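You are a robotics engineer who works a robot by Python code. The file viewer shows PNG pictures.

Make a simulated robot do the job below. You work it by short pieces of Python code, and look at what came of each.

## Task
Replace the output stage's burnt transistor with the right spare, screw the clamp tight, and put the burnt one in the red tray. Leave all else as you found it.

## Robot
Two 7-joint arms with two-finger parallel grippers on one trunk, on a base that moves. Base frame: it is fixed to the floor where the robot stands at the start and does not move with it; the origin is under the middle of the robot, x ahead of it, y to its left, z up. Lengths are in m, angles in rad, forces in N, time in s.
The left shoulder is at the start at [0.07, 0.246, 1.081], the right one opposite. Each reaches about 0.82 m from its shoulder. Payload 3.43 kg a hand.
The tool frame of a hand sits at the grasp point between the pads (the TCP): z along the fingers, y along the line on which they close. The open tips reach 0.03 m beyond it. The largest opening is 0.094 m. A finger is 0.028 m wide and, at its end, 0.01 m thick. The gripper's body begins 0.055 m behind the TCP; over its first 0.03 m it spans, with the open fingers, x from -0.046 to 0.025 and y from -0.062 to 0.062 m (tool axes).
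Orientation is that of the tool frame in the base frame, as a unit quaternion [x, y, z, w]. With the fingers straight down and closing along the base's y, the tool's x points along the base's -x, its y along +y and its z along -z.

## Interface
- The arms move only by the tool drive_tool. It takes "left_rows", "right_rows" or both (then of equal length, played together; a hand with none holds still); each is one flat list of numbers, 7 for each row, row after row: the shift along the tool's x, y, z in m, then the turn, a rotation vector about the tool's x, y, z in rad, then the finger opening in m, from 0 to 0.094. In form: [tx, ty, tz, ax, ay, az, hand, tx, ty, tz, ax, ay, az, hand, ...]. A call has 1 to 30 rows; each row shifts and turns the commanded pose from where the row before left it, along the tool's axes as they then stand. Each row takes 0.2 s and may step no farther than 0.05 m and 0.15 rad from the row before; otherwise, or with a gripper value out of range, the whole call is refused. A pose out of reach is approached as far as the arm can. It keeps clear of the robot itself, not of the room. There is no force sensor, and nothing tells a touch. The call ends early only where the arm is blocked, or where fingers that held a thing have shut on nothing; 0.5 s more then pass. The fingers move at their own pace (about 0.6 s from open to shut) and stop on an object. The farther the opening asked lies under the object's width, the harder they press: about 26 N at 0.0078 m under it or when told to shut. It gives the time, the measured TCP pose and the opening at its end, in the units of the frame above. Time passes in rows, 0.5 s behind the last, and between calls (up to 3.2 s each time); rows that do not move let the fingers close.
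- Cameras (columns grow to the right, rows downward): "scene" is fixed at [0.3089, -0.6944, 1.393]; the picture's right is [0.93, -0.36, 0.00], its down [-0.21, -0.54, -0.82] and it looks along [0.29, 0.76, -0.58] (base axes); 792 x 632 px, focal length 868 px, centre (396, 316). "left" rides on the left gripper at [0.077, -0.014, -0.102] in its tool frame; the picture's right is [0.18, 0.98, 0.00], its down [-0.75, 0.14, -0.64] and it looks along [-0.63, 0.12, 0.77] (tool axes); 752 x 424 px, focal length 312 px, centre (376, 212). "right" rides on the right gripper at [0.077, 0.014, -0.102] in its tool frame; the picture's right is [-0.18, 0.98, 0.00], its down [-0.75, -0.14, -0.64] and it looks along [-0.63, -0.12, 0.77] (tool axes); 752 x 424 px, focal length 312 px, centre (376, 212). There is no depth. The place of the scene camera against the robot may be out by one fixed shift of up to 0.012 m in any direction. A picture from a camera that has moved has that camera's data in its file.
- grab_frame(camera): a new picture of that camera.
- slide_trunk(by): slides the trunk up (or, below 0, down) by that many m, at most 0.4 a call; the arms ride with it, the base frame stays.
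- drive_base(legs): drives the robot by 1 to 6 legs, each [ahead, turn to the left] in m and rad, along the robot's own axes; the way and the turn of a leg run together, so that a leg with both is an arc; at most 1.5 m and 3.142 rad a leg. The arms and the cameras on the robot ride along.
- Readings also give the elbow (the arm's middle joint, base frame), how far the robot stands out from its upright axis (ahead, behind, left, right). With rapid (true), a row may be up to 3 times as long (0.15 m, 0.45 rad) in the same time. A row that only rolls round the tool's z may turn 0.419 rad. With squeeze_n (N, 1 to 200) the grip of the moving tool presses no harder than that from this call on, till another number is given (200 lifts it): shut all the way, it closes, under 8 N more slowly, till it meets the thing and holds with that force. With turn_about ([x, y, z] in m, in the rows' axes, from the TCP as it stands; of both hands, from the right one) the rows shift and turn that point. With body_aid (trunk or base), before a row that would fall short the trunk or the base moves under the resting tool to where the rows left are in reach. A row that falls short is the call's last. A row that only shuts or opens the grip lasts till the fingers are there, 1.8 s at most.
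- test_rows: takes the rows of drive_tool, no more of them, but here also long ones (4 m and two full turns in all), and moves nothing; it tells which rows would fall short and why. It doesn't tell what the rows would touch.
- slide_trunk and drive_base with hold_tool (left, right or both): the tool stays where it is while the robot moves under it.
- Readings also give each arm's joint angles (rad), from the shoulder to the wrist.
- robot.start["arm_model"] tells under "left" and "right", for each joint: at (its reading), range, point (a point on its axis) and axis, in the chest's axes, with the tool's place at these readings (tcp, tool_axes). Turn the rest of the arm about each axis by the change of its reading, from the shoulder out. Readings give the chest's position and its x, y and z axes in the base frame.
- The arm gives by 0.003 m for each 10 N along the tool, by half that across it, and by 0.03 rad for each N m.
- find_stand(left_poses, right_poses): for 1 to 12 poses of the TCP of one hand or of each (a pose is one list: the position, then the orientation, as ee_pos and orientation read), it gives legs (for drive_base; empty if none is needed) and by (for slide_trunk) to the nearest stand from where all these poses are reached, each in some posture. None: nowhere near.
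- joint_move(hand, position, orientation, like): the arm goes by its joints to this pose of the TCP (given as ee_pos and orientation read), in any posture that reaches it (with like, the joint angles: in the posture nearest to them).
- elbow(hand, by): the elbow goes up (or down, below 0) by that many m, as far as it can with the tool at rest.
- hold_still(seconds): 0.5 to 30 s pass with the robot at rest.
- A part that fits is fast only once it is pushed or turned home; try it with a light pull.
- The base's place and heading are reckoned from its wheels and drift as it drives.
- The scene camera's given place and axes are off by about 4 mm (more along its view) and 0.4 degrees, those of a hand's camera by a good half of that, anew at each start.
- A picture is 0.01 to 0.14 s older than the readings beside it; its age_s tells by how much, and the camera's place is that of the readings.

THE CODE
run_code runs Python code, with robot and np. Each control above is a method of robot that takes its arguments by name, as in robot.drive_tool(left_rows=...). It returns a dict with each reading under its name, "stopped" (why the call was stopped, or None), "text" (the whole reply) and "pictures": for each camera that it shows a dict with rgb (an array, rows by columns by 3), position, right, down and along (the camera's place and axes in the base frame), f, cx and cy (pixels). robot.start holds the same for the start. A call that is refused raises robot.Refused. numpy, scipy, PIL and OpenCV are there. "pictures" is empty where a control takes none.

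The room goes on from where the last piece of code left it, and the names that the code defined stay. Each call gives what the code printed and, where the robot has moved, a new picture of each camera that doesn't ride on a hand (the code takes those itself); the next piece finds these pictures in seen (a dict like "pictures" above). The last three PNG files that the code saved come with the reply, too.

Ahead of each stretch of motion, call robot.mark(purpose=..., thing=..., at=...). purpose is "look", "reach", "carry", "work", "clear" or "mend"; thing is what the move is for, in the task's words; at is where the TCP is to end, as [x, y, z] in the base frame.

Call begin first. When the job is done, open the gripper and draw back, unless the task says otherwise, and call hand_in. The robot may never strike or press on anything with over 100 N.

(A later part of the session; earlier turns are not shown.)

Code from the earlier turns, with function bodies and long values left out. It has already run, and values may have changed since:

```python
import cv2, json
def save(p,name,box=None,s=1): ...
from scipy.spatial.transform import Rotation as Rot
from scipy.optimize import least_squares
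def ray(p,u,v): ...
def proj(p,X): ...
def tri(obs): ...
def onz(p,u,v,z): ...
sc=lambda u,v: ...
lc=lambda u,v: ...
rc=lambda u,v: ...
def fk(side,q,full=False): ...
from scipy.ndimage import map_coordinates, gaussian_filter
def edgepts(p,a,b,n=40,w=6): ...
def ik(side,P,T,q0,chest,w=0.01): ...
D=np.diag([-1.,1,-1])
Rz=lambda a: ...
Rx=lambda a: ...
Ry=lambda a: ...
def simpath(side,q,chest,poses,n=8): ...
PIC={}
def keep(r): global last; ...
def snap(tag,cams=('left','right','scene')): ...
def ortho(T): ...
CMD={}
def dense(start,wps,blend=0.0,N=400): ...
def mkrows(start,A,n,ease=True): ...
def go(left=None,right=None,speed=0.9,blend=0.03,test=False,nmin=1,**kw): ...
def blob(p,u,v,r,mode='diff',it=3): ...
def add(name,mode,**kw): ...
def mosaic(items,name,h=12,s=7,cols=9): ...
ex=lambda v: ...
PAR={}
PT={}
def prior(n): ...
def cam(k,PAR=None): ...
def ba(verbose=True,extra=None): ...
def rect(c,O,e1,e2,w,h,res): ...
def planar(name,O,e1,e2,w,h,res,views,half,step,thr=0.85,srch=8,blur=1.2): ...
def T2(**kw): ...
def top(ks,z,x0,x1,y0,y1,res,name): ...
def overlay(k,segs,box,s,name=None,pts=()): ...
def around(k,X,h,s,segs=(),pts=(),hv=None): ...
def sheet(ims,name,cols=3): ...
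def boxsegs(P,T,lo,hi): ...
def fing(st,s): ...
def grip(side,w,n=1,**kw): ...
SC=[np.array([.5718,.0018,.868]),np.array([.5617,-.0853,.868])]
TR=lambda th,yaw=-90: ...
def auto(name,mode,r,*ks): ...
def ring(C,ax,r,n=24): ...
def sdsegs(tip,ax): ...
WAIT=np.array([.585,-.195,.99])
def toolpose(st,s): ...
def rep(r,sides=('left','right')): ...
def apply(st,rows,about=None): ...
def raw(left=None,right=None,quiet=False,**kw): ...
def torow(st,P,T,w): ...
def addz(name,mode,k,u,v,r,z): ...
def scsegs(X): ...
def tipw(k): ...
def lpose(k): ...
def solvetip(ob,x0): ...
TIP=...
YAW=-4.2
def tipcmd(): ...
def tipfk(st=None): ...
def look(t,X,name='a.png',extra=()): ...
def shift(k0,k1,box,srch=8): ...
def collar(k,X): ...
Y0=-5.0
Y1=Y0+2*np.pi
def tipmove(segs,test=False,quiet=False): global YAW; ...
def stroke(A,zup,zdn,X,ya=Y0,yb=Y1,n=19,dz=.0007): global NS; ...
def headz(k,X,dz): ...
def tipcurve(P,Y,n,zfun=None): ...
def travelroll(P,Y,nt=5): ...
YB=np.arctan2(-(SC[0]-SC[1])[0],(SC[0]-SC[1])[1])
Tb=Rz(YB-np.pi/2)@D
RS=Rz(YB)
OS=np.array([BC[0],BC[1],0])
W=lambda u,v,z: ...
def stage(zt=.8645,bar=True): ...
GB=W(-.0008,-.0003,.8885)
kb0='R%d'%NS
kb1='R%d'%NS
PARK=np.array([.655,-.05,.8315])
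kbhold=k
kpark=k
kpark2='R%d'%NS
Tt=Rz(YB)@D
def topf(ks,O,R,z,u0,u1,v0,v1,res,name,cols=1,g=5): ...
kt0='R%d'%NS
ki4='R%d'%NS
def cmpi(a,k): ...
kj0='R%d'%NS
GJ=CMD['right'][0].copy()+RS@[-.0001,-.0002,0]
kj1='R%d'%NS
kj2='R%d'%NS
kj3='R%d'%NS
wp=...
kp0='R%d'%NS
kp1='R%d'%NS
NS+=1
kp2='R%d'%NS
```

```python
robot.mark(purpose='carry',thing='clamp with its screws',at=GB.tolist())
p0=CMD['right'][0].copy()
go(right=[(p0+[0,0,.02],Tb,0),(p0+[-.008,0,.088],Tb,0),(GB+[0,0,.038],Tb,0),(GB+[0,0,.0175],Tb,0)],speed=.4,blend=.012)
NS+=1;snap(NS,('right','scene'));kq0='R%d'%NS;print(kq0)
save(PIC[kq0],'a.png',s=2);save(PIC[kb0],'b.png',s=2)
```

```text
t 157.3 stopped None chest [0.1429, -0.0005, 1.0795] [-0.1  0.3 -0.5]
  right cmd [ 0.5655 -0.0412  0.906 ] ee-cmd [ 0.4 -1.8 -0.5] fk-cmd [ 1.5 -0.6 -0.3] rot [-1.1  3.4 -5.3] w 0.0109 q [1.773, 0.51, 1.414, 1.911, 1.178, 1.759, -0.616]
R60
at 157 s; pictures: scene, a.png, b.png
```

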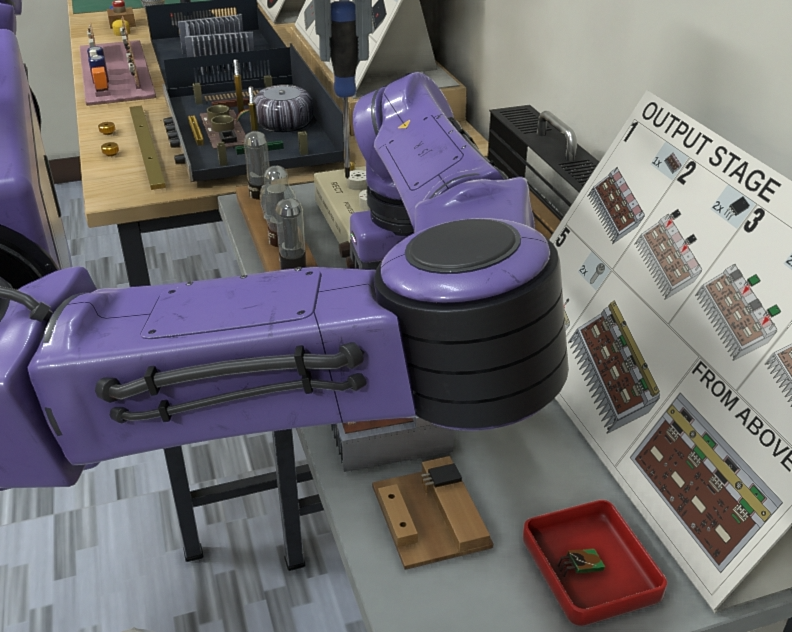

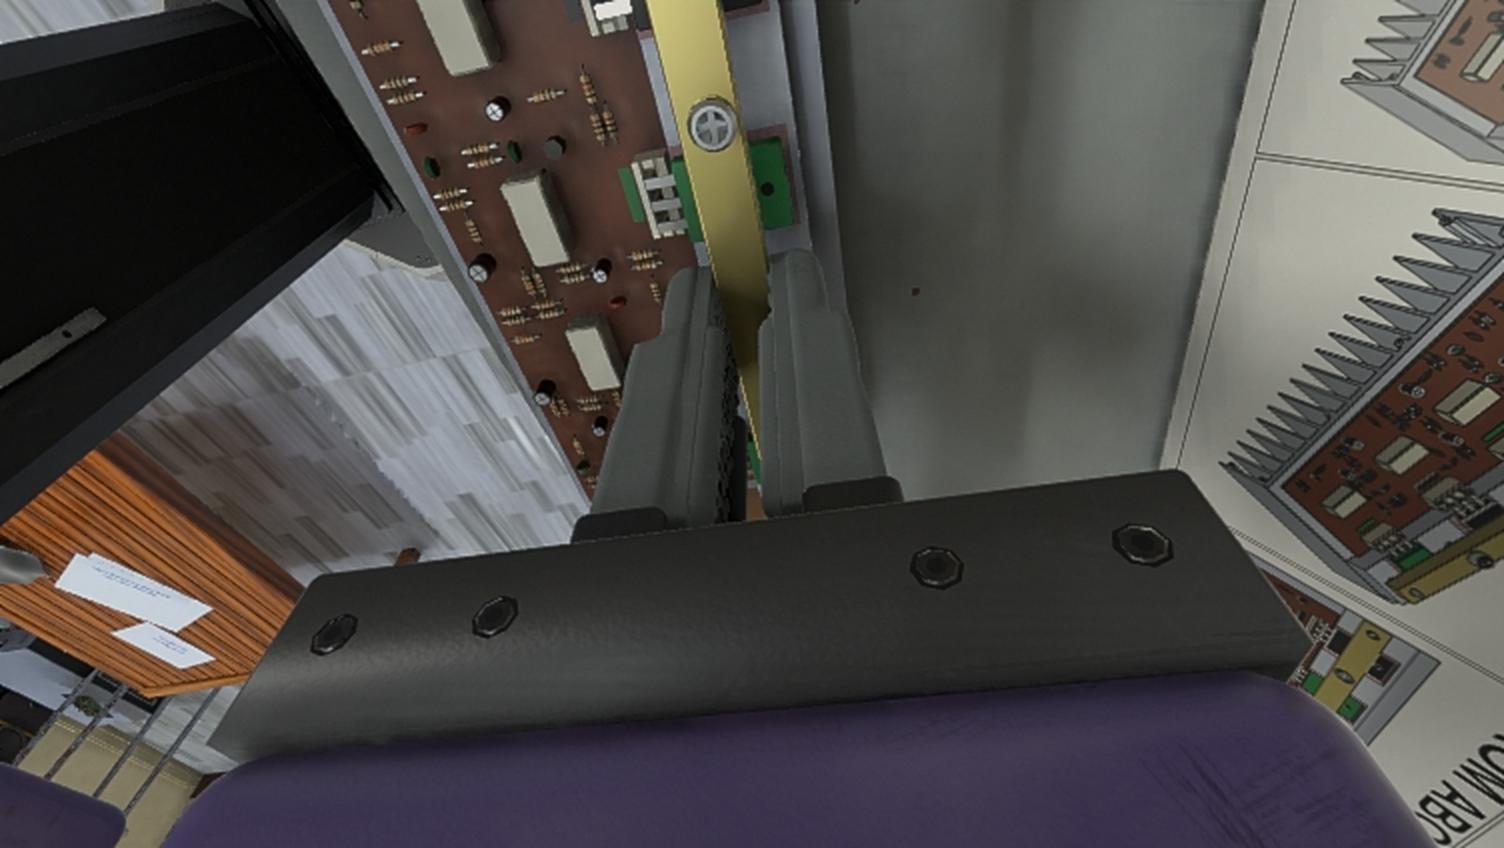

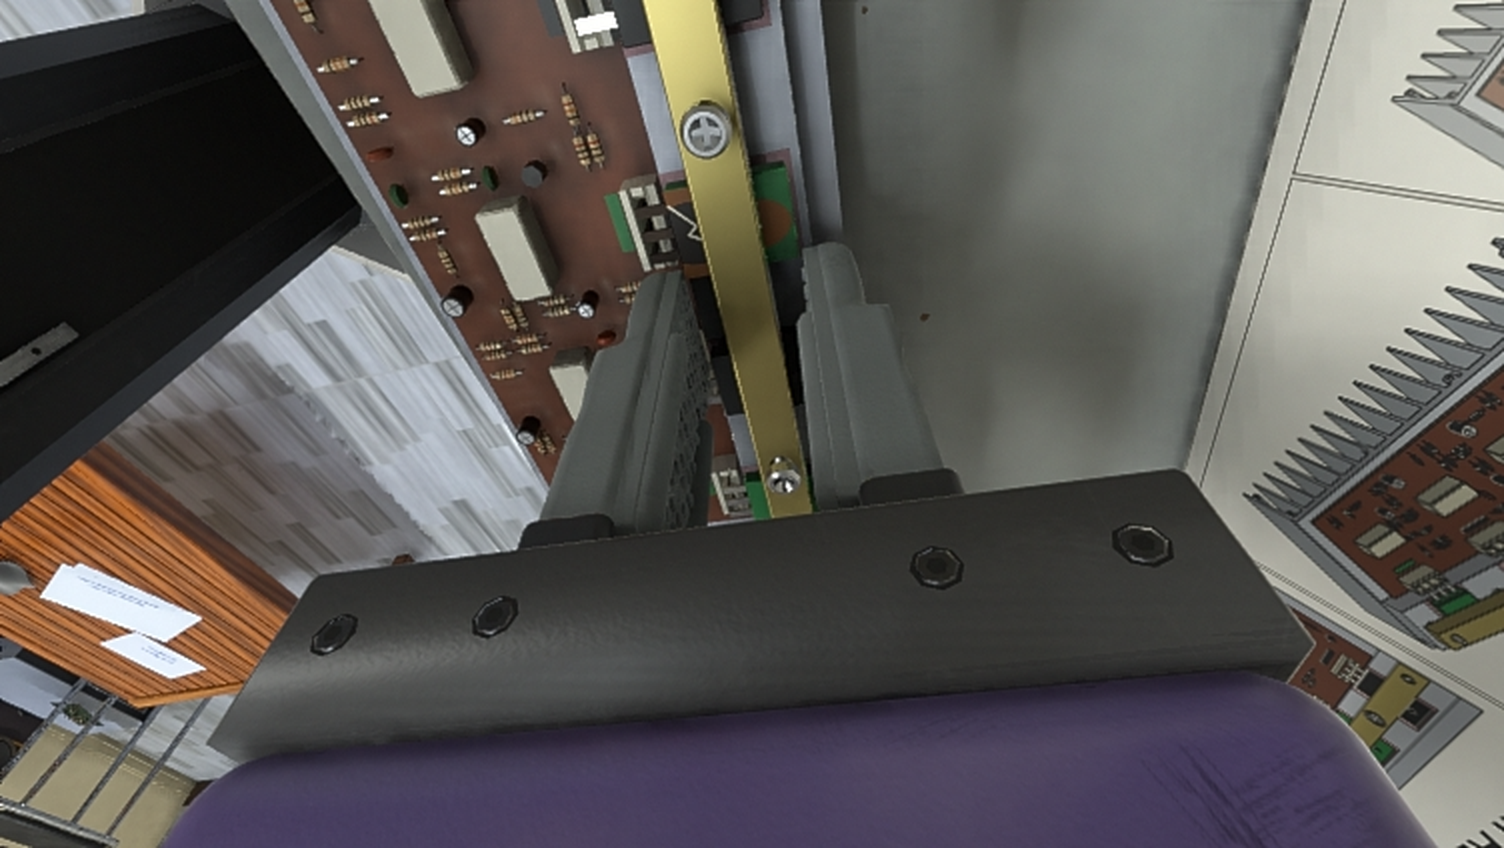

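```python
Xc=np.array([PT[n] for n in PT if n.startswith('card_')]);cm=Xc.mean(0);cn=np.linalg.svd(Xc-cm)[2][2]
def relpose(kr,k,patches,h=9,srch=6,verbose=False):
    cr=cam(kr);PAR.pop(k,None)
    for it in range(2):
        c=cam(k);Xs=[];us=[];B=gaussian_filter(c['rgb'].astype(np.float32),(.8,.8,0));Ar=gaussian_filter(cr['rgb'].astype(np.float32),(.8,.8,0))
        for u,v,z in patches:
            p0,n=(cm,cn) if z is None else (np.array([0,0,z]),np.array([0,0,1.]))
            o,d=ray(cr,u,v);X=o+d*((p0-o)@n)/(d@n);uv=proj(c,X);iu,iv=np.floor(uv).astype(int)
            if min(iu,iv)<h+srch or iu>751-h-srch or iv>423-h-srch:continue
            gy,gx=np.mgrid[iv-h:iv+h+1,iu-h:iu+h+1]+.5
            dd=c['along']+c['right']*((gx-c['cx'])/c['f'])[...,None]+c['down']*((gy-c['cy'])/c['f'])[...,None]
            Q=c['position']+dd*(((p0-c['position'])@n)/(dd@n))[...,None];m=(proj(cr,Q)-.5).astype(np.float32)
            t=cv2.remap(Ar,m[...,0],m[...,1],cv2.INTER_CUBIC)
            M=cv2.matchTemplate(B[iv-h-srch:iv+h+srch+1,iu-h-srch:iu+h+srch+1],t,cv2.TM_CCOEFF_NORMED);j,i=np.unravel_index(M[1:-1,1:-1].argmax(),M[1:-1,1:-1].shape);i+=1;j+=1
            if M[j,i]<.85:continue
            g=np.array([M[j,i+1]-M[j,i-1],M[j+1,i]-M[j-1,i]])/2;xy=(M[j+1,i+1]+M[j-1,i-1]-M[j+1,i-1]-M[j-1,i+1])/4
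            e=np.clip(-np.linalg.solve([[M[j,i+1]+M[j,i-1]-2*M[j,i],xy],[xy,M[j+1,i]+M[j-1,i]-2*M[j,i]]],g),-1,1)
            Xs.append(X);us.append(uv+[i-srch,j-srch]+e)
        Xs=np.array(Xs);us=np.array(us)
        def f(x):
            Q=dict(PAR);Q[k]=x*1e-3;return np.r_[(proj(cam(k,Q),Xs)-us).ravel()/.15,x/np.array([1.5]*3+[3]*3)]
        s=least_squares(f,np.zeros(6),loss='soft_l1');PAR[k]=s.x*1e-3
    print(k,len(Xs),'corr',s.x.round(1),'res',np.median(np.abs(s.fun[:-6])*.15).round(2))
PB=[(u/2+1,v/2,z) for u,v,z in[(338,66,.8452),(362,110,.8452),(523,118,.8452),(588,148,.8452),(568,105,.8452),(455,181,.8452),(422,228,.8452),(446,258,.8452),(513,320,.8452),(510,347,.8452),(505,375,.8452),(612,200,.8437),(925,317,.8),(1297,176,None),(1410,100,None),(1270,495,None),(1380,540,None),(1450,495,None),(1420,580,None),(1350,670,None),(1375,720,None),(1440,380,None),(330,450,0),(400,480,0),(330,330,0),(230,400,0)]]
def barerr(k):
    relpose(kb1,k,PB);a,b=cam(kb1),cam(k)
    for x in(.088,0,-.088):
        q=np.array([x,0,.031]);print('  at',x,(RS.T@((b['P']+b['T']@q)-(a['P']+a['T']@q))*1e3).round(2))
    print('  rot',(RS.T@Rot.from_matrix(b['T']@a['T'].T).as_rotvec()*1e3).round(1))
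barerr(kb0);barerr('R35');barerr(kq0)
print('bar vs scene on first grip',shift(kb0,kb1,(325,10,372,45)),shift(kb0,kb1,(250,40,305,90)))
print('screw in hand',shift('R35',kq0,(342,53,367,78)))
sheet([overlay(k_,[],np.array([325,35,385,95]),8) for k_ in(kb0,kb1,'R35',kbhold,kp2,kq0)],'a.png')
```

```text
R33 26 corr [ 0.4  0.2  0.3  0.7 -0.7  1.3] res 0.04
  at 0.088 [ 0.52 -0.39 -0.08]
  at 0 [ 0.5  -0.39 -0.09]
  at -0.088 [ 0.48 -0.39 -0.11]
  rot [ 0.2  0.4 -0.2]
R35 25 corr [-0.1 -0.  -0.  -0.   1.4  0.1] res 0.05
  at 0.088 [0.38 0.28 7.43]
  at 0 [0.38 0.28 7.42]
  at -0.088 [0.37 0.28 7.42]
  rot [ 0.1  0.6 -0. ]
R60 25 corr [-0.7  0.1  0.4 -0.4 -0.9  4.3] res 0.07
  at 0.088 [ 0.57 -0.54 18.22]
  at 0 [ 0.45 -0.55 18.01]
  at -0.088 [ 0.34 -0.55 17.8 ]
  rot [ 2.4  5.7 -1.3]
bar vs scene on first grip [1.9455 2.1017 0.9978] [1.5415 0.7781 0.9331]
screw in hand [ 1.8427 -2.0726  0.9393]
at 157 s; pictures: a.png
```

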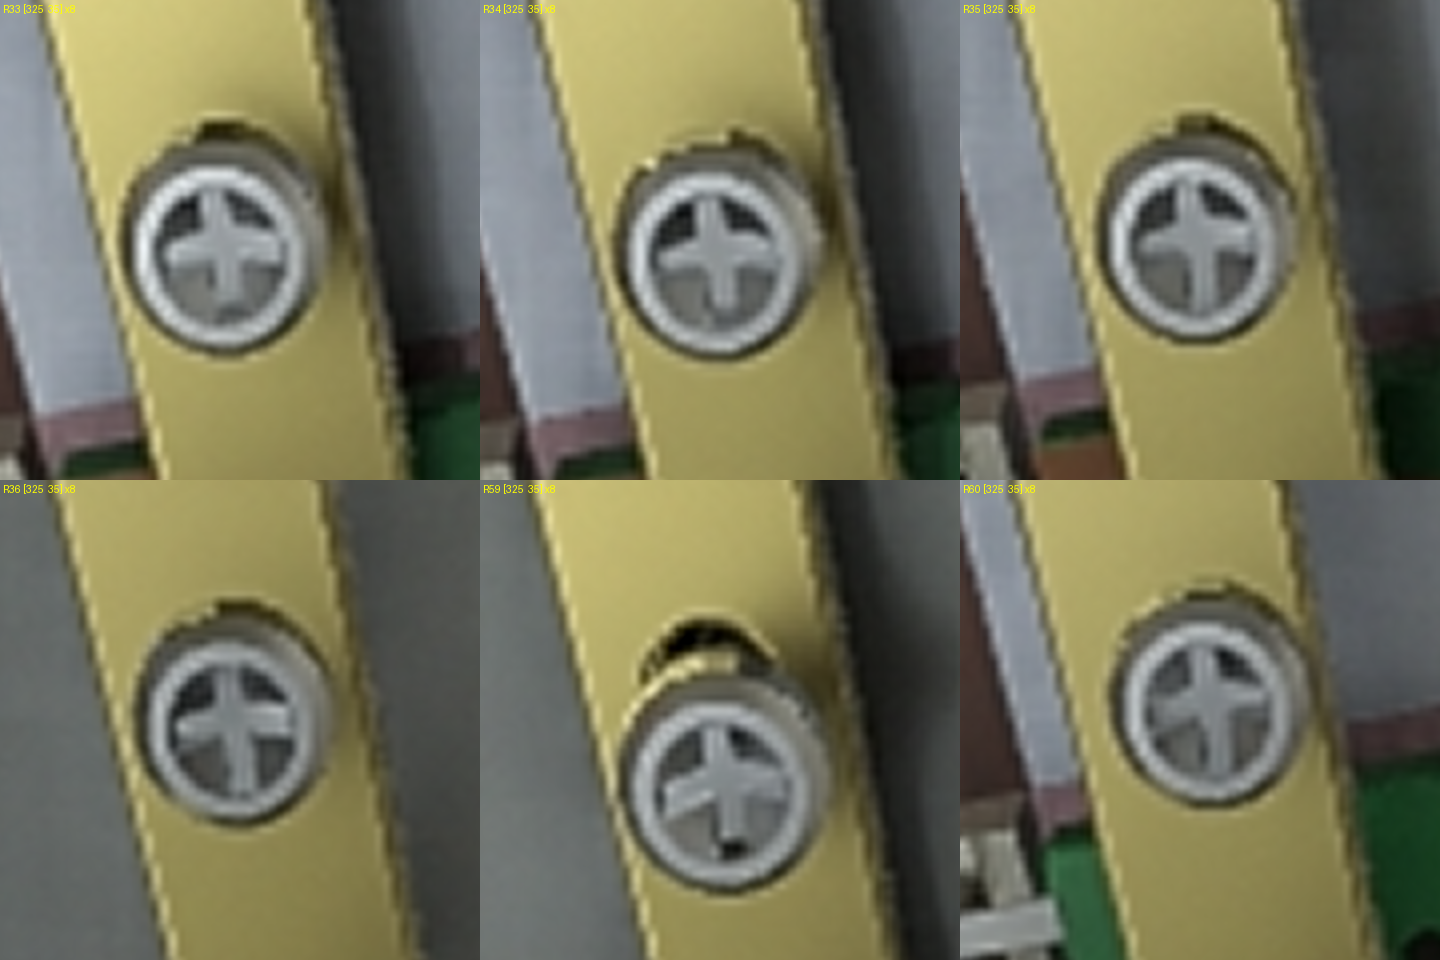

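```python
GB2=GB+RS@[-.0009,.0002,0];Tb2=ex(RS@np.array([-.001,-.003,.001]))@Tb
go(right=[(GB2+[0,0,.0075],Tb2,0)],nmin=3)
NS+=1;snap(NS,('right',));kq1='R%d'%NS;barerr(kq1);print('screw in hand',shift('R35',kq1,(342,53,367,78)))
```

```text
t 158.5 stopped None chest [0.1431, -0.0005, 1.0795] [-0.1  0.5 -0.5]
  right cmd [ 0.5646 -0.0409  0.896 ] ee-cmd [ 1.7 -0.1  0.3] fk-cmd [1.1 0.5 0.1] rot [-2.5  3.9  1.8] w 0.0109 q [1.758, 0.504, 1.403, 1.915, 1.164, 1.742, -0.606]
R61 26 corr [-0.1 -0.6  0.4  0.7  0.2 -1.2] res 0.05
  at 0.088 [-0.32 -0.01  8.43]
  at 0 [-0.2  -0.01  8.33]
  at -0.088 [-0.08 -0.01  8.24]
  rot [1.  4.3 1.3]
screw in hand [ 1.8866 -2.066   0.9388]
at 158 s; pictures: scene
```

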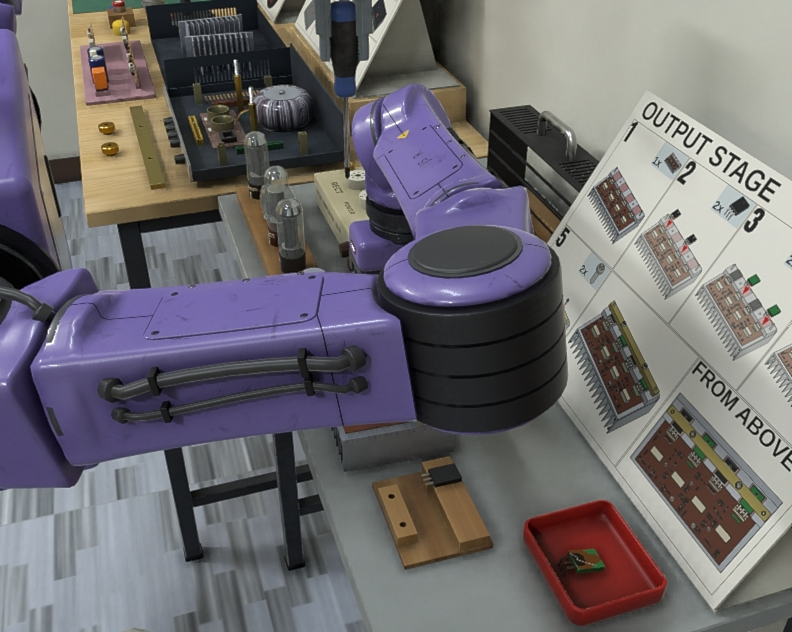

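```python
GB3=GB2+RS@[-.0002,-.0003,-.0015]
go(right=[(GB3+[0,0,.006],Tb2,0),(GB3+RS@[.0002,.0001,0],Tb2,0)],nmin=4,blend=0)
NS+=1;snap(NS,('right',));kq2='R%d'%NS;barerr(kq2);print('screw vs seated',shift(kb1,kq2,(342,53,367,80)))
sheet([overlay(k_,[],np.array([300,0,440,150]),5) for k_ in(kb1,kq2)],'a.png')
```

```text
t 159.6 stopped None chest [0.1427, -0.0005, 1.0795] [ 0.   0.1 -0.5]
  right cmd [ 0.5646 -0.0411  0.887 ] ee-cmd [ 1.1 -0.1  1.1] fk-cmd [1.5 0.  1.6] rot [-0.   3.5 -3.2] w 0.0109 q [1.744, 0.506, 1.395, 1.915, 1.155, 1.726, -0.595]
R62 26 corr [-0.6 -0.3 -0.3 -1.2  1.1  1.7] res 0.06
  at 0.088 [-0.24 -0.34  0.23]
  at 0 [-0.31 -0.34  0.1 ]
  at -0.088 [-0.38 -0.34 -0.03]
  rot [ 1.5  4.9 -0.8]
screw vs seated [ 0.821 -0.891  0.961]
at 160 s; pictures: scene, a.png
```

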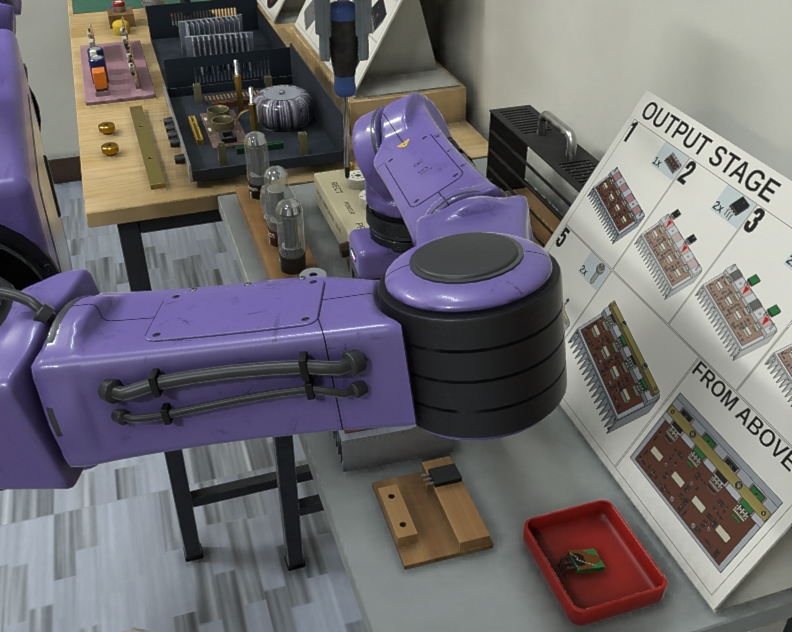

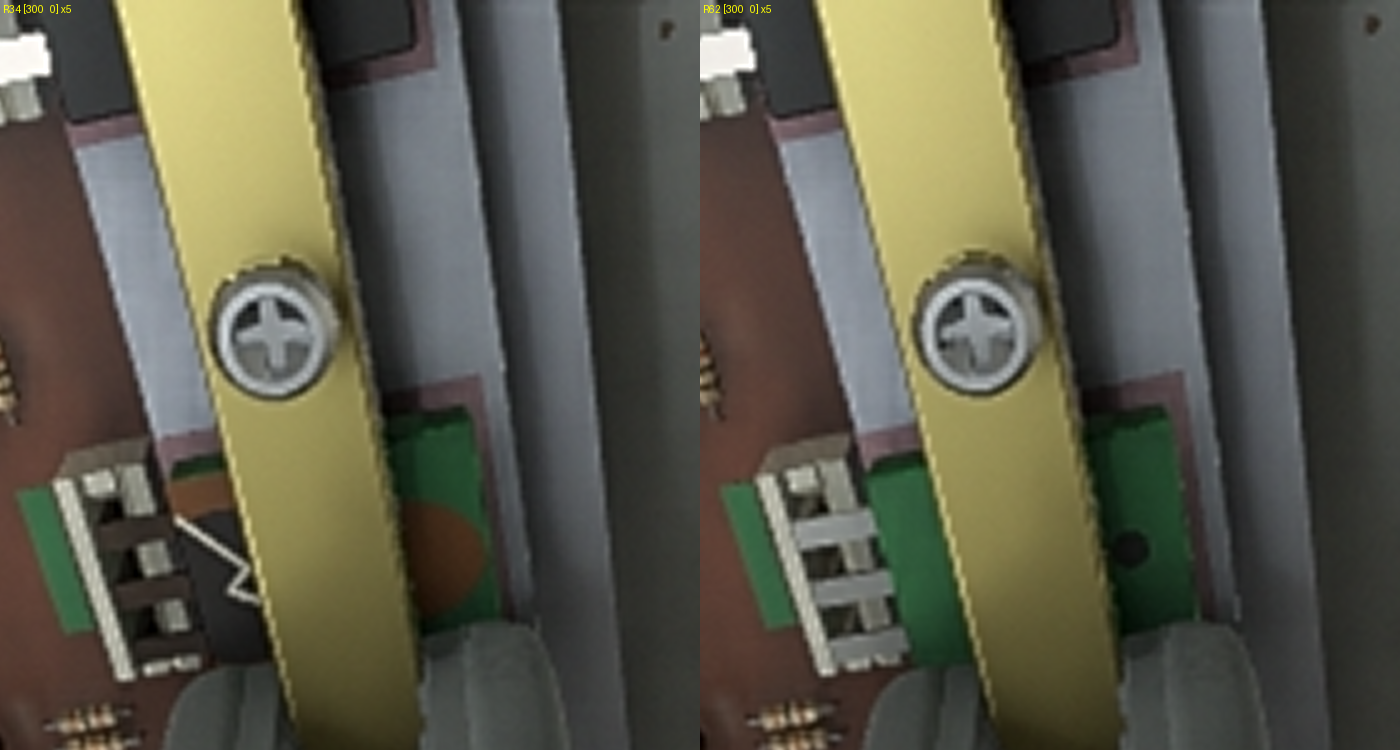

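```python
robot.mark(purpose='clear',thing='clamp',at=WAIT.tolist())
grip('right',.026)
NS+=1;snap(NS,('right',));kq3='R%d'%NS;barerr(kq3)
print('screw1',shift(kb0,kq3,(342,53,367,80)),'screw2',shift(kb0,kq3,(383,231,400,249)),'sock4',shift(kb0,kq3,(356,232,376,256)))
sheet([overlay(k_,[],np.array([350,210,420,262]),10) for k_ in(kb0,kq3)]+[overlay(k_,[],np.array([315,45,385,97]),10) for k_ in(kb0,kq3)],'a.png',2)
```

```text
t 160.1 stopped None chest [0.1426, -0.0004, 1.0795] [-0.1 -0.1 -0.5]
  right cmd [ 0.5646 -0.0411  0.887 ] ee-cmd [ 1.2 -0.3 -0.3] fk-cmd [ 0.8  0.3 -0. ] rot [-3.8 -3.5 -3.3] w 0.026 q [1.744, 0.504, 1.391, 1.92, 1.147, 1.723, -0.586]
R63 26 corr [-0.2 -0.5  0.1 -0.  -0.8  1.2] res 0.06
  at 0.088 [-0.1  -0.3  -1.06]
  at 0 [-0.23 -0.3  -1.06]
  at -0.088 [-0.35 -0.3  -1.05]
  rot [-0.  -4.2 -1.4]
screw1 [2.594  1.1794 0.9248] screw2 [1.4825 0.8824 0.8703] sock4 [0.8762 1.2597 0.9522]
at 160 s; pictures: scene, a.png
```

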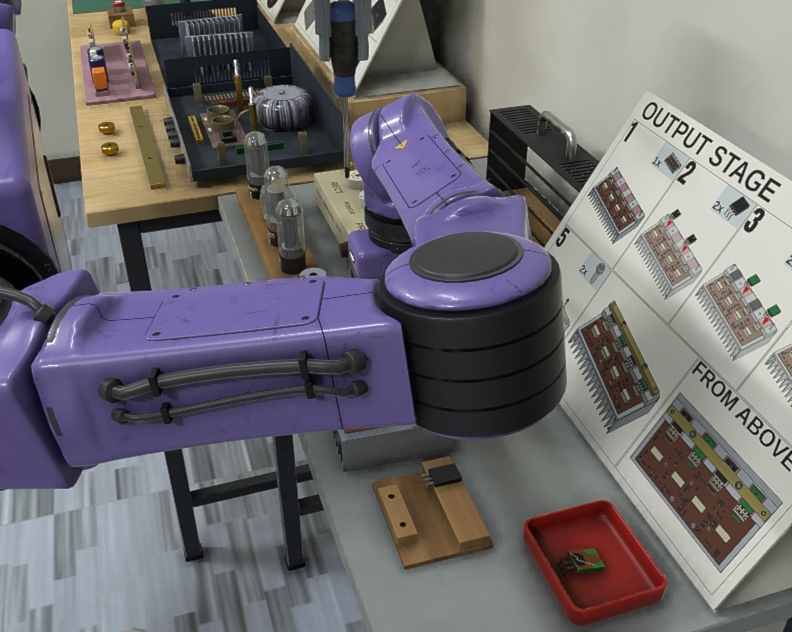

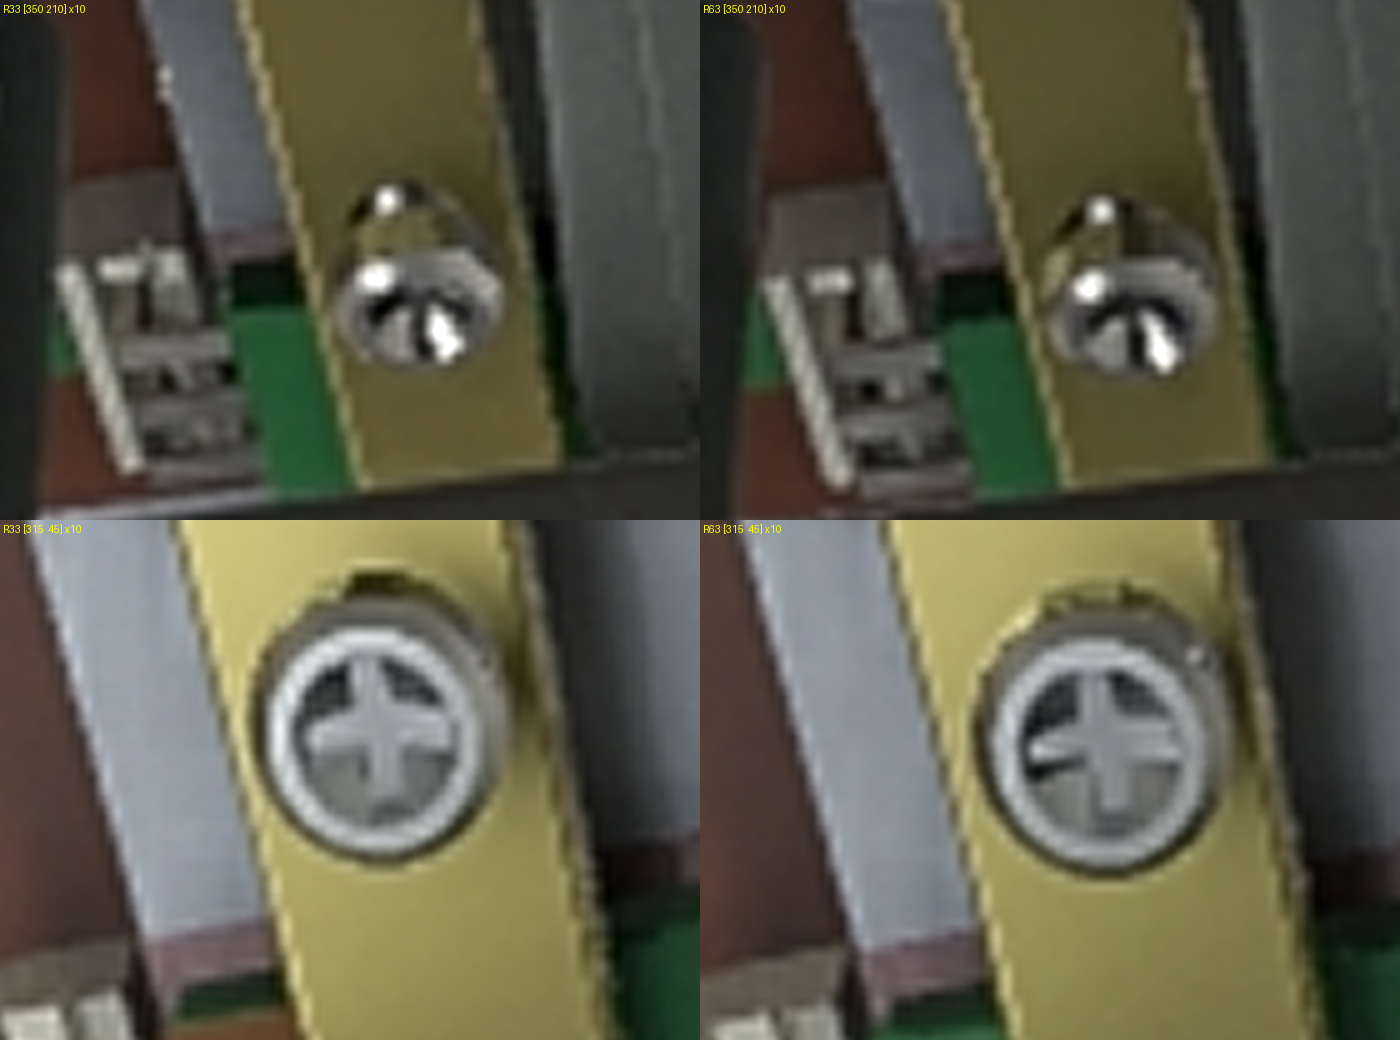

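```python
pl,tl,_=CMD['left'];pr=CMD['right'][0].copy()
tgt=SC[0]+[0,0,.009]-tl@TIP
Al,_=dense(CMD['left'],[(tgt+[0,0,.04],tl,0),(tgt,tl,0)],blend=.02)
Ar,_=dense(CMD['right'],[(pr+[0,0,.045],Tb,.028),(WAIT,TR(70),.052)],blend=.02)
rr=mkrows(CMD['right'],Ar,13)[0]+[0,0,0,0,0,0,.052]*4;lr=[0]*7*6+mkrows(CMD['left'],Al,11)[0]
tx=robot.test_rows(left_rows=lr,right_rows=rr)['text'];print(tx,np.array(rr[:21]).reshape(3,7))
if tx.startswith('every'):
    robot.mark(purpose='reach',thing='clamp screw (left)',at=tgt.tolist())
    raw(lr,rr)
    NS+=1;snap(NS);print(NS,tipfk(),collar('S%d'%NS,SC[0]),headz('S%d'%NS,SC[0],.003));look(NS,SC[0])
    sheet([overlay(k_,[],np.array([320,60,440,270]),4) for k_ in('L10','L30','L%d'%NS)],'b.png')
```

```text
every row is in reach [[-0.      0.0001 -0.0225  0.0015  0.0005  0.0005  0.027 ]
 [-0.0057  0.0015 -0.0244  0.0041  0.0462 -0.0032  0.0289]
 [-0.0134  0.0034 -0.0062  0.0064  0.1111 -0.0091  0.0311]]
t 164.0 stopped None chest [0.143, -0.0009, 1.081] [ 0.2  0.2 -0.5]
  left cmd [0.5727 0.0012 1.0533] ee-cmd [ 0.5 -0.8  1.4] fk-cmd [ 1.  -0.6  1.1] rot [-0.5 -0.1 -9.6] w 0.0299 q [2.714, 0.04, 0.777, 1.663, 0.066, -1.433, 2.532]
  right cmd [ 0.585 -0.195  0.99 ] ee-cmd [ 0.4 -0.4 -0.7] fk-cmd [ 0.8 -0.2 -0.9] rot [-2.8 -0.1 -1.9] w 0.0509 q [1.279, 1.405, 1.808, 1.977, 2.349, 1.21, -1.717]
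64 [0.5724 0.0022 0.8785] (array([0.5724, 0.0025, 0.9895]), np.float64(431.80000000000007)) (391.55, 3.08)
at 164 s; pictures: scene, a.png, b.png
```

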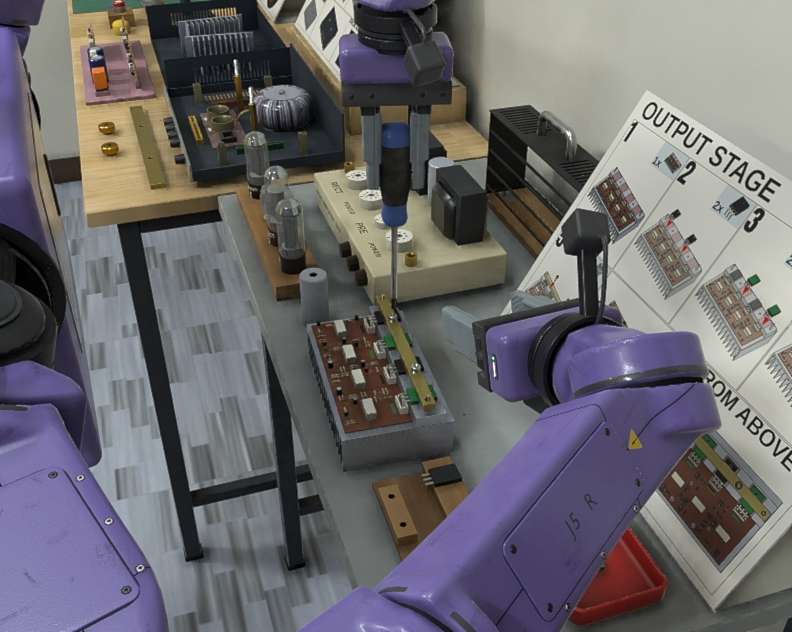

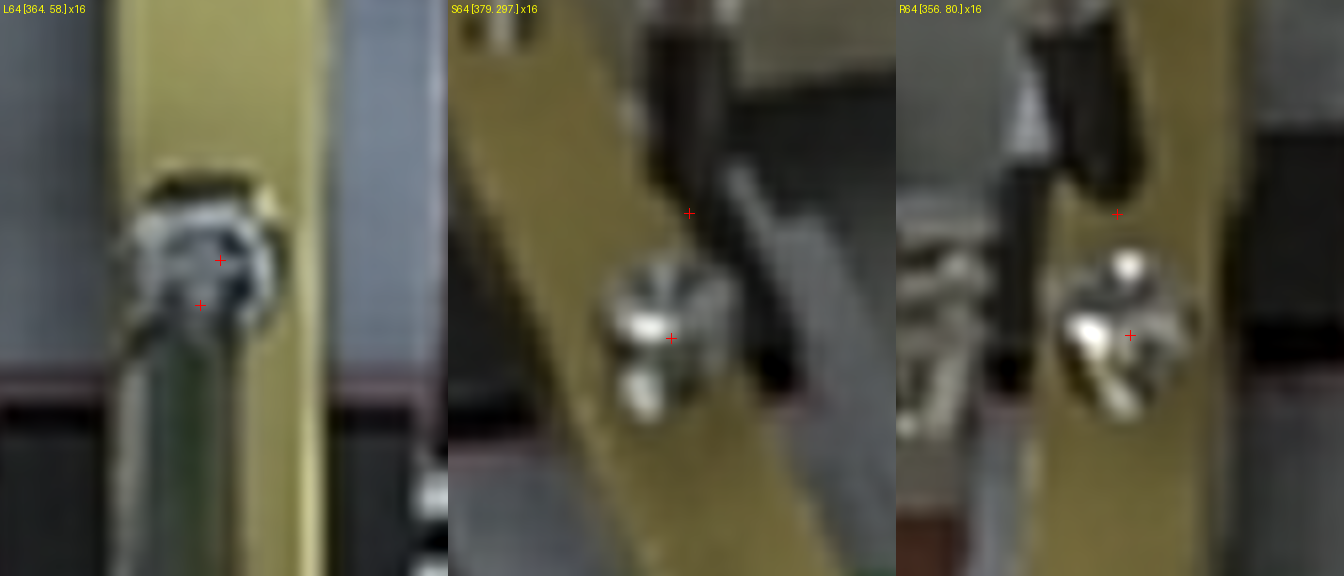

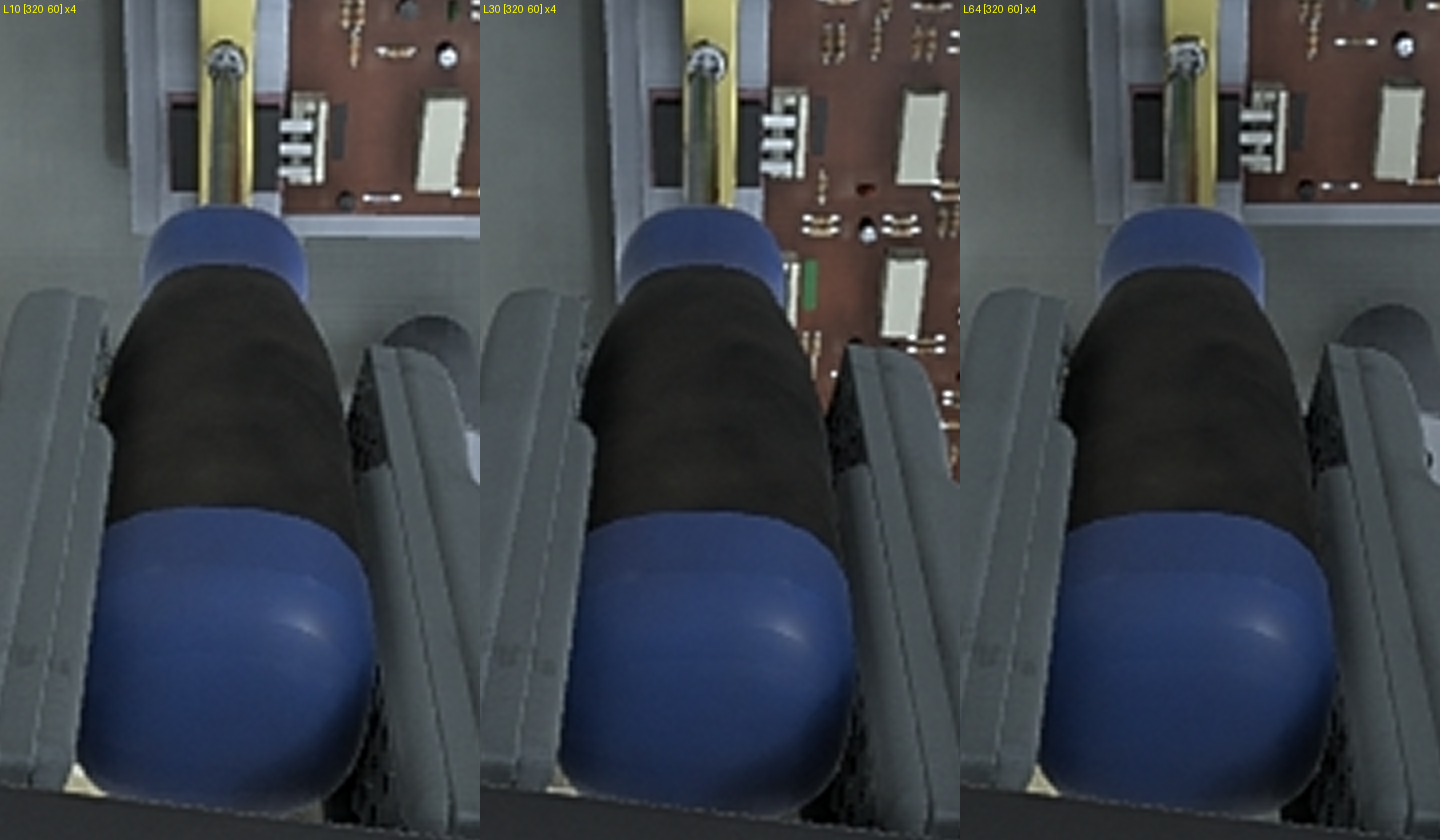

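```python
TIP=TIP+[0,-.0004,-.0005]
A0=np.r_[SC[0][:2]-[.0007,-.0007],0];A1=A0+(SC[1]-SC[0])*[1,1,0]
def pressz(X,ceng,pre):return tipcmd()[2]-(collar('S%d'%NS,X)[0][2]-ceng)-pre
def after(X,dz):
    global NS
    NS+=1;snap(NS);c=collar('S%d'%NS,X)[0];print('   ',NS,'collar',c,'head',headz('S%d'%NS,X,dz),'stage',shift('S64','S%d'%NS,(335,395,395,450))[:2].round(2),shift('S64','S%d'%NS,(310,318,362,365))[:2].round(2));assert not last['stopped'];return c[2]
robot.mark(purpose='work',thing='clamp screw (left), screw in',at=(SC[0]+[0,0,.174]).tolist())
z=pressz(SC[0],.9792,.0028);print(z)
tipmove([(A0+[0,0,z+.006],Y1,1),(A0+[0,0,z],Y1,2),(A0+[0,0,z-.0007],Y0,21)])
ce=after(SC[0],.0025);look(NS,SC[0])
```

```text
0.8647368793809125
t 169.3 yaw -5.00 tipcmd [0.5707 0.0036 0.864 ] fk [0.5724 0.0033 0.8685] rot [-0.7 -6.8 -4.4] w 0.0299 chest [0.1429, -0.0007, 1.0819]
    65 collar [0.5709 0.003  0.9793] head (391.6, 2.14) stage [-0.02  0.02] [-0.06  0.01]
at 169 s; pictures: scene, a.png
```

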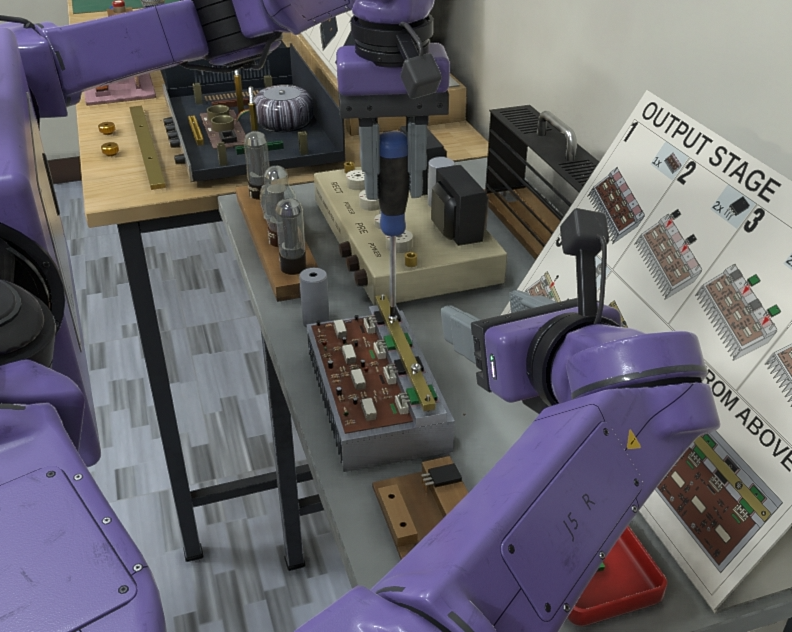

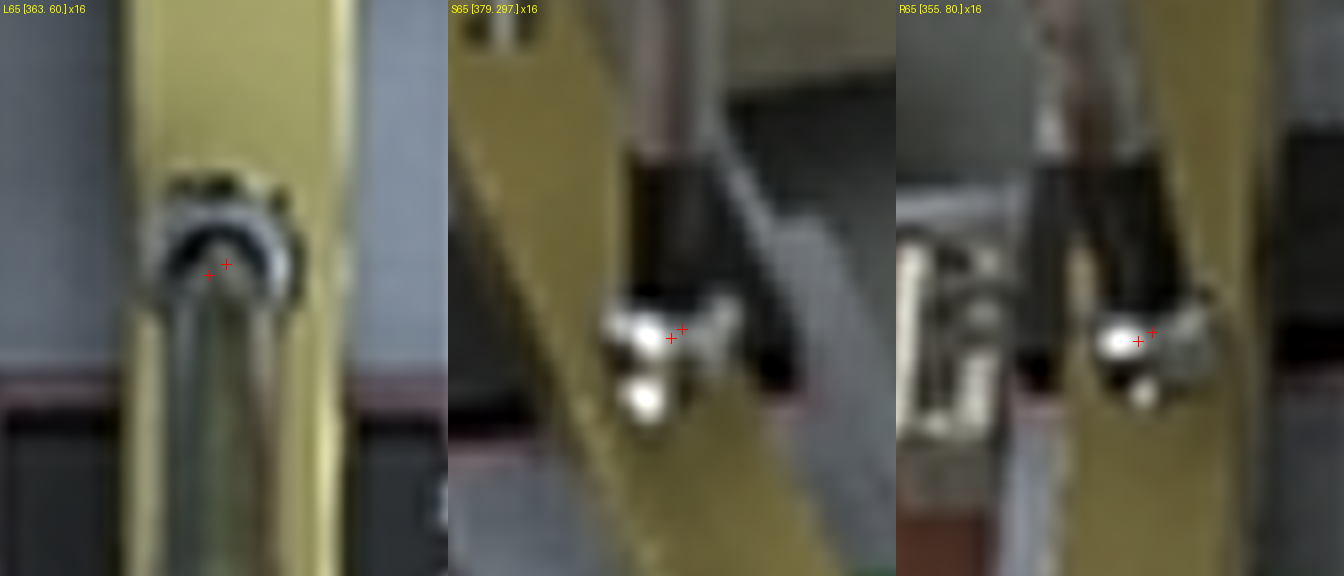

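```python
def windback(A,X,dz,lift=.0105):
    z=tipcmd()[2]+lift
    tipmove([(A+[0,0,z],YAW,2),(A+[0,0,z],Y1,int(np.ceil(abs(Y1-YAW)/.41+1.9)))]);return after(X,dz)
def turnin(A,X,c0,h,pre=.003,yb=Y0,n=19):
    z=pressz(X,c0+h,pre);d=.0008*(Y1-yb)/6.283
    tipmove([(A+[0,0,z],Y1,2),(A+[0,0,z-d],yb,n)]);return after(X,h-d)
A0=A0+[0,-.0004,0];A1=A1+[0,-.0004,0]
windback(A0,SC[0],.0022);turnin(A0,SC[0],.9768,.0022)
windback(A0,SC[0],.0014);turnin(A0,SC[0],.9768,.0014)
look(NS,SC[0])
```

```text
t 173.9 yaw 1.28 tipcmd [0.5707 0.0032 0.8745] fk [0.5721 0.003  0.8756] rot [-2.  -1.3 -7.6] w 0.0299 chest [0.1431, -0.0011, 1.0801]
    66 collar [0.571  0.003  0.9869] head (391.65, 2.06) stage [-0.    0.01] [-0.01  0.01]
t 178.6 yaw -5.00 tipcmd [0.5707 0.0032 0.8629] fk [0.5724 0.0028 0.8676] rot [-0.5 -3.2  0.2] w 0.0299 chest [0.1427, -0.001, 1.0806]
    67 collar [0.5712 0.0029 0.9784] head (391.43, 1.67) stage [-0.02 -0.  ] [-0.07  0.03]
t 183.1 yaw 1.28 tipcmd [0.5707 0.0032 0.8734] fk [0.5716 0.0025 0.8742] rot [-2.8 -1.1 -8.8] w 0.0299 chest [0.1431, -0.0013, 1.0806]
    68 collar [0.5713 0.0029 0.9857] head (391.61, 1.7) stage [-0.   -0.01] [-0.01  0.  ]
t 187.8 yaw -5.00 tipcmd [0.5707 0.0032 0.862 ] fk [0.5717 0.0041 0.8681] rot [-6.4 -6.1 -4.1] w 0.0299 chest [0.1419, 0.0004, 1.0807]
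    69 collar [0.5708 0.0031 0.978 ] head (391.18, 0.8) stage [-0.01 -0.02] [-0.07  0.03]
at 188 s; pictures: scene, a.png
```

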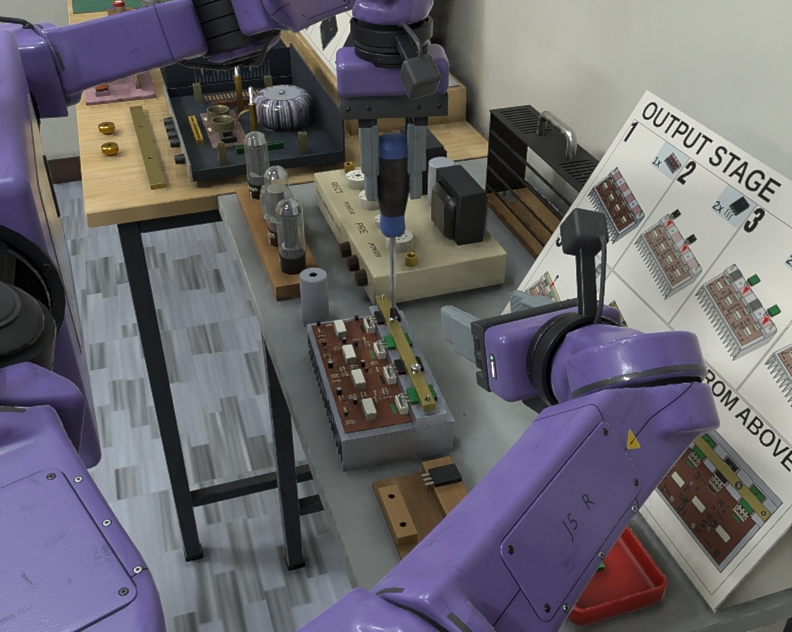

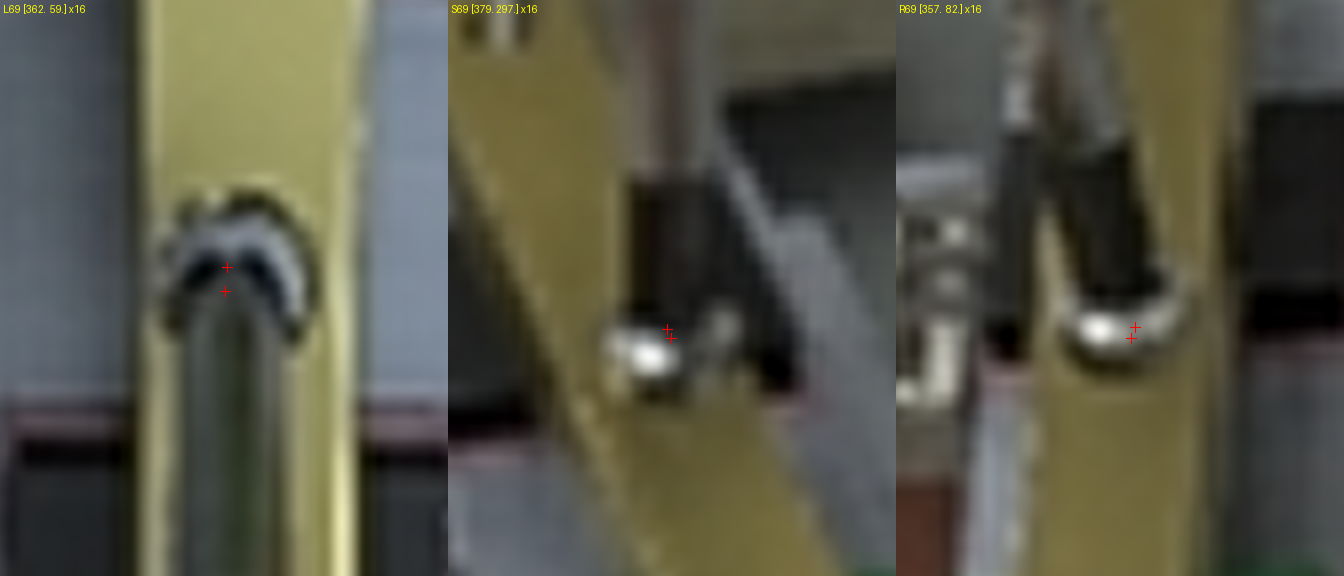

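```python
robot.mark(purpose='reach',thing='clamp screw (right)',at=(SC[1]+[0,0,.184]).tolist())
def goto(A,z):
    p=tipcmd();hi=np.r_[p[:2],z+.003];P=A+[0,0,z];segs=[(hi,YAW,2)];y=YAW;h2=P+[0,0,.003]
    for i in range(5):
        h=(i+1)/5;h=h*h*(3-2*h);y+=.145;segs.append((hi+(h2-hi)*h,y,1))
    rem=Y1-y-.22;n=int(np.ceil(rem/.40+.6));w=np.ones(n);w[[0,-1]]=.7
    for d in w/w.sum()*rem:y+=d;segs.append((h2,y,1))
    tipmove(segs+[((h2+P)/2,y+.14,1),(P,Y1,1)])
goto(A1,.8752);after(SC[1],.0035);look(NS,SC[1])
```

```text
t 192.8 yaw 1.28 tipcmd [ 0.5605 -0.0845  0.8752] fk [ 0.5609 -0.0842  0.8779] rot [-0.6  1.8 -3.9] w 0.0299 chest [0.1435, -0.0011, 1.081]
    70 collar [ 0.5604 -0.0844  0.9883] head (414.18, 3.26) stage [ 0.01 -0.06] [-0.01  0.02]
at 193 s; pictures: scene, a.png
```

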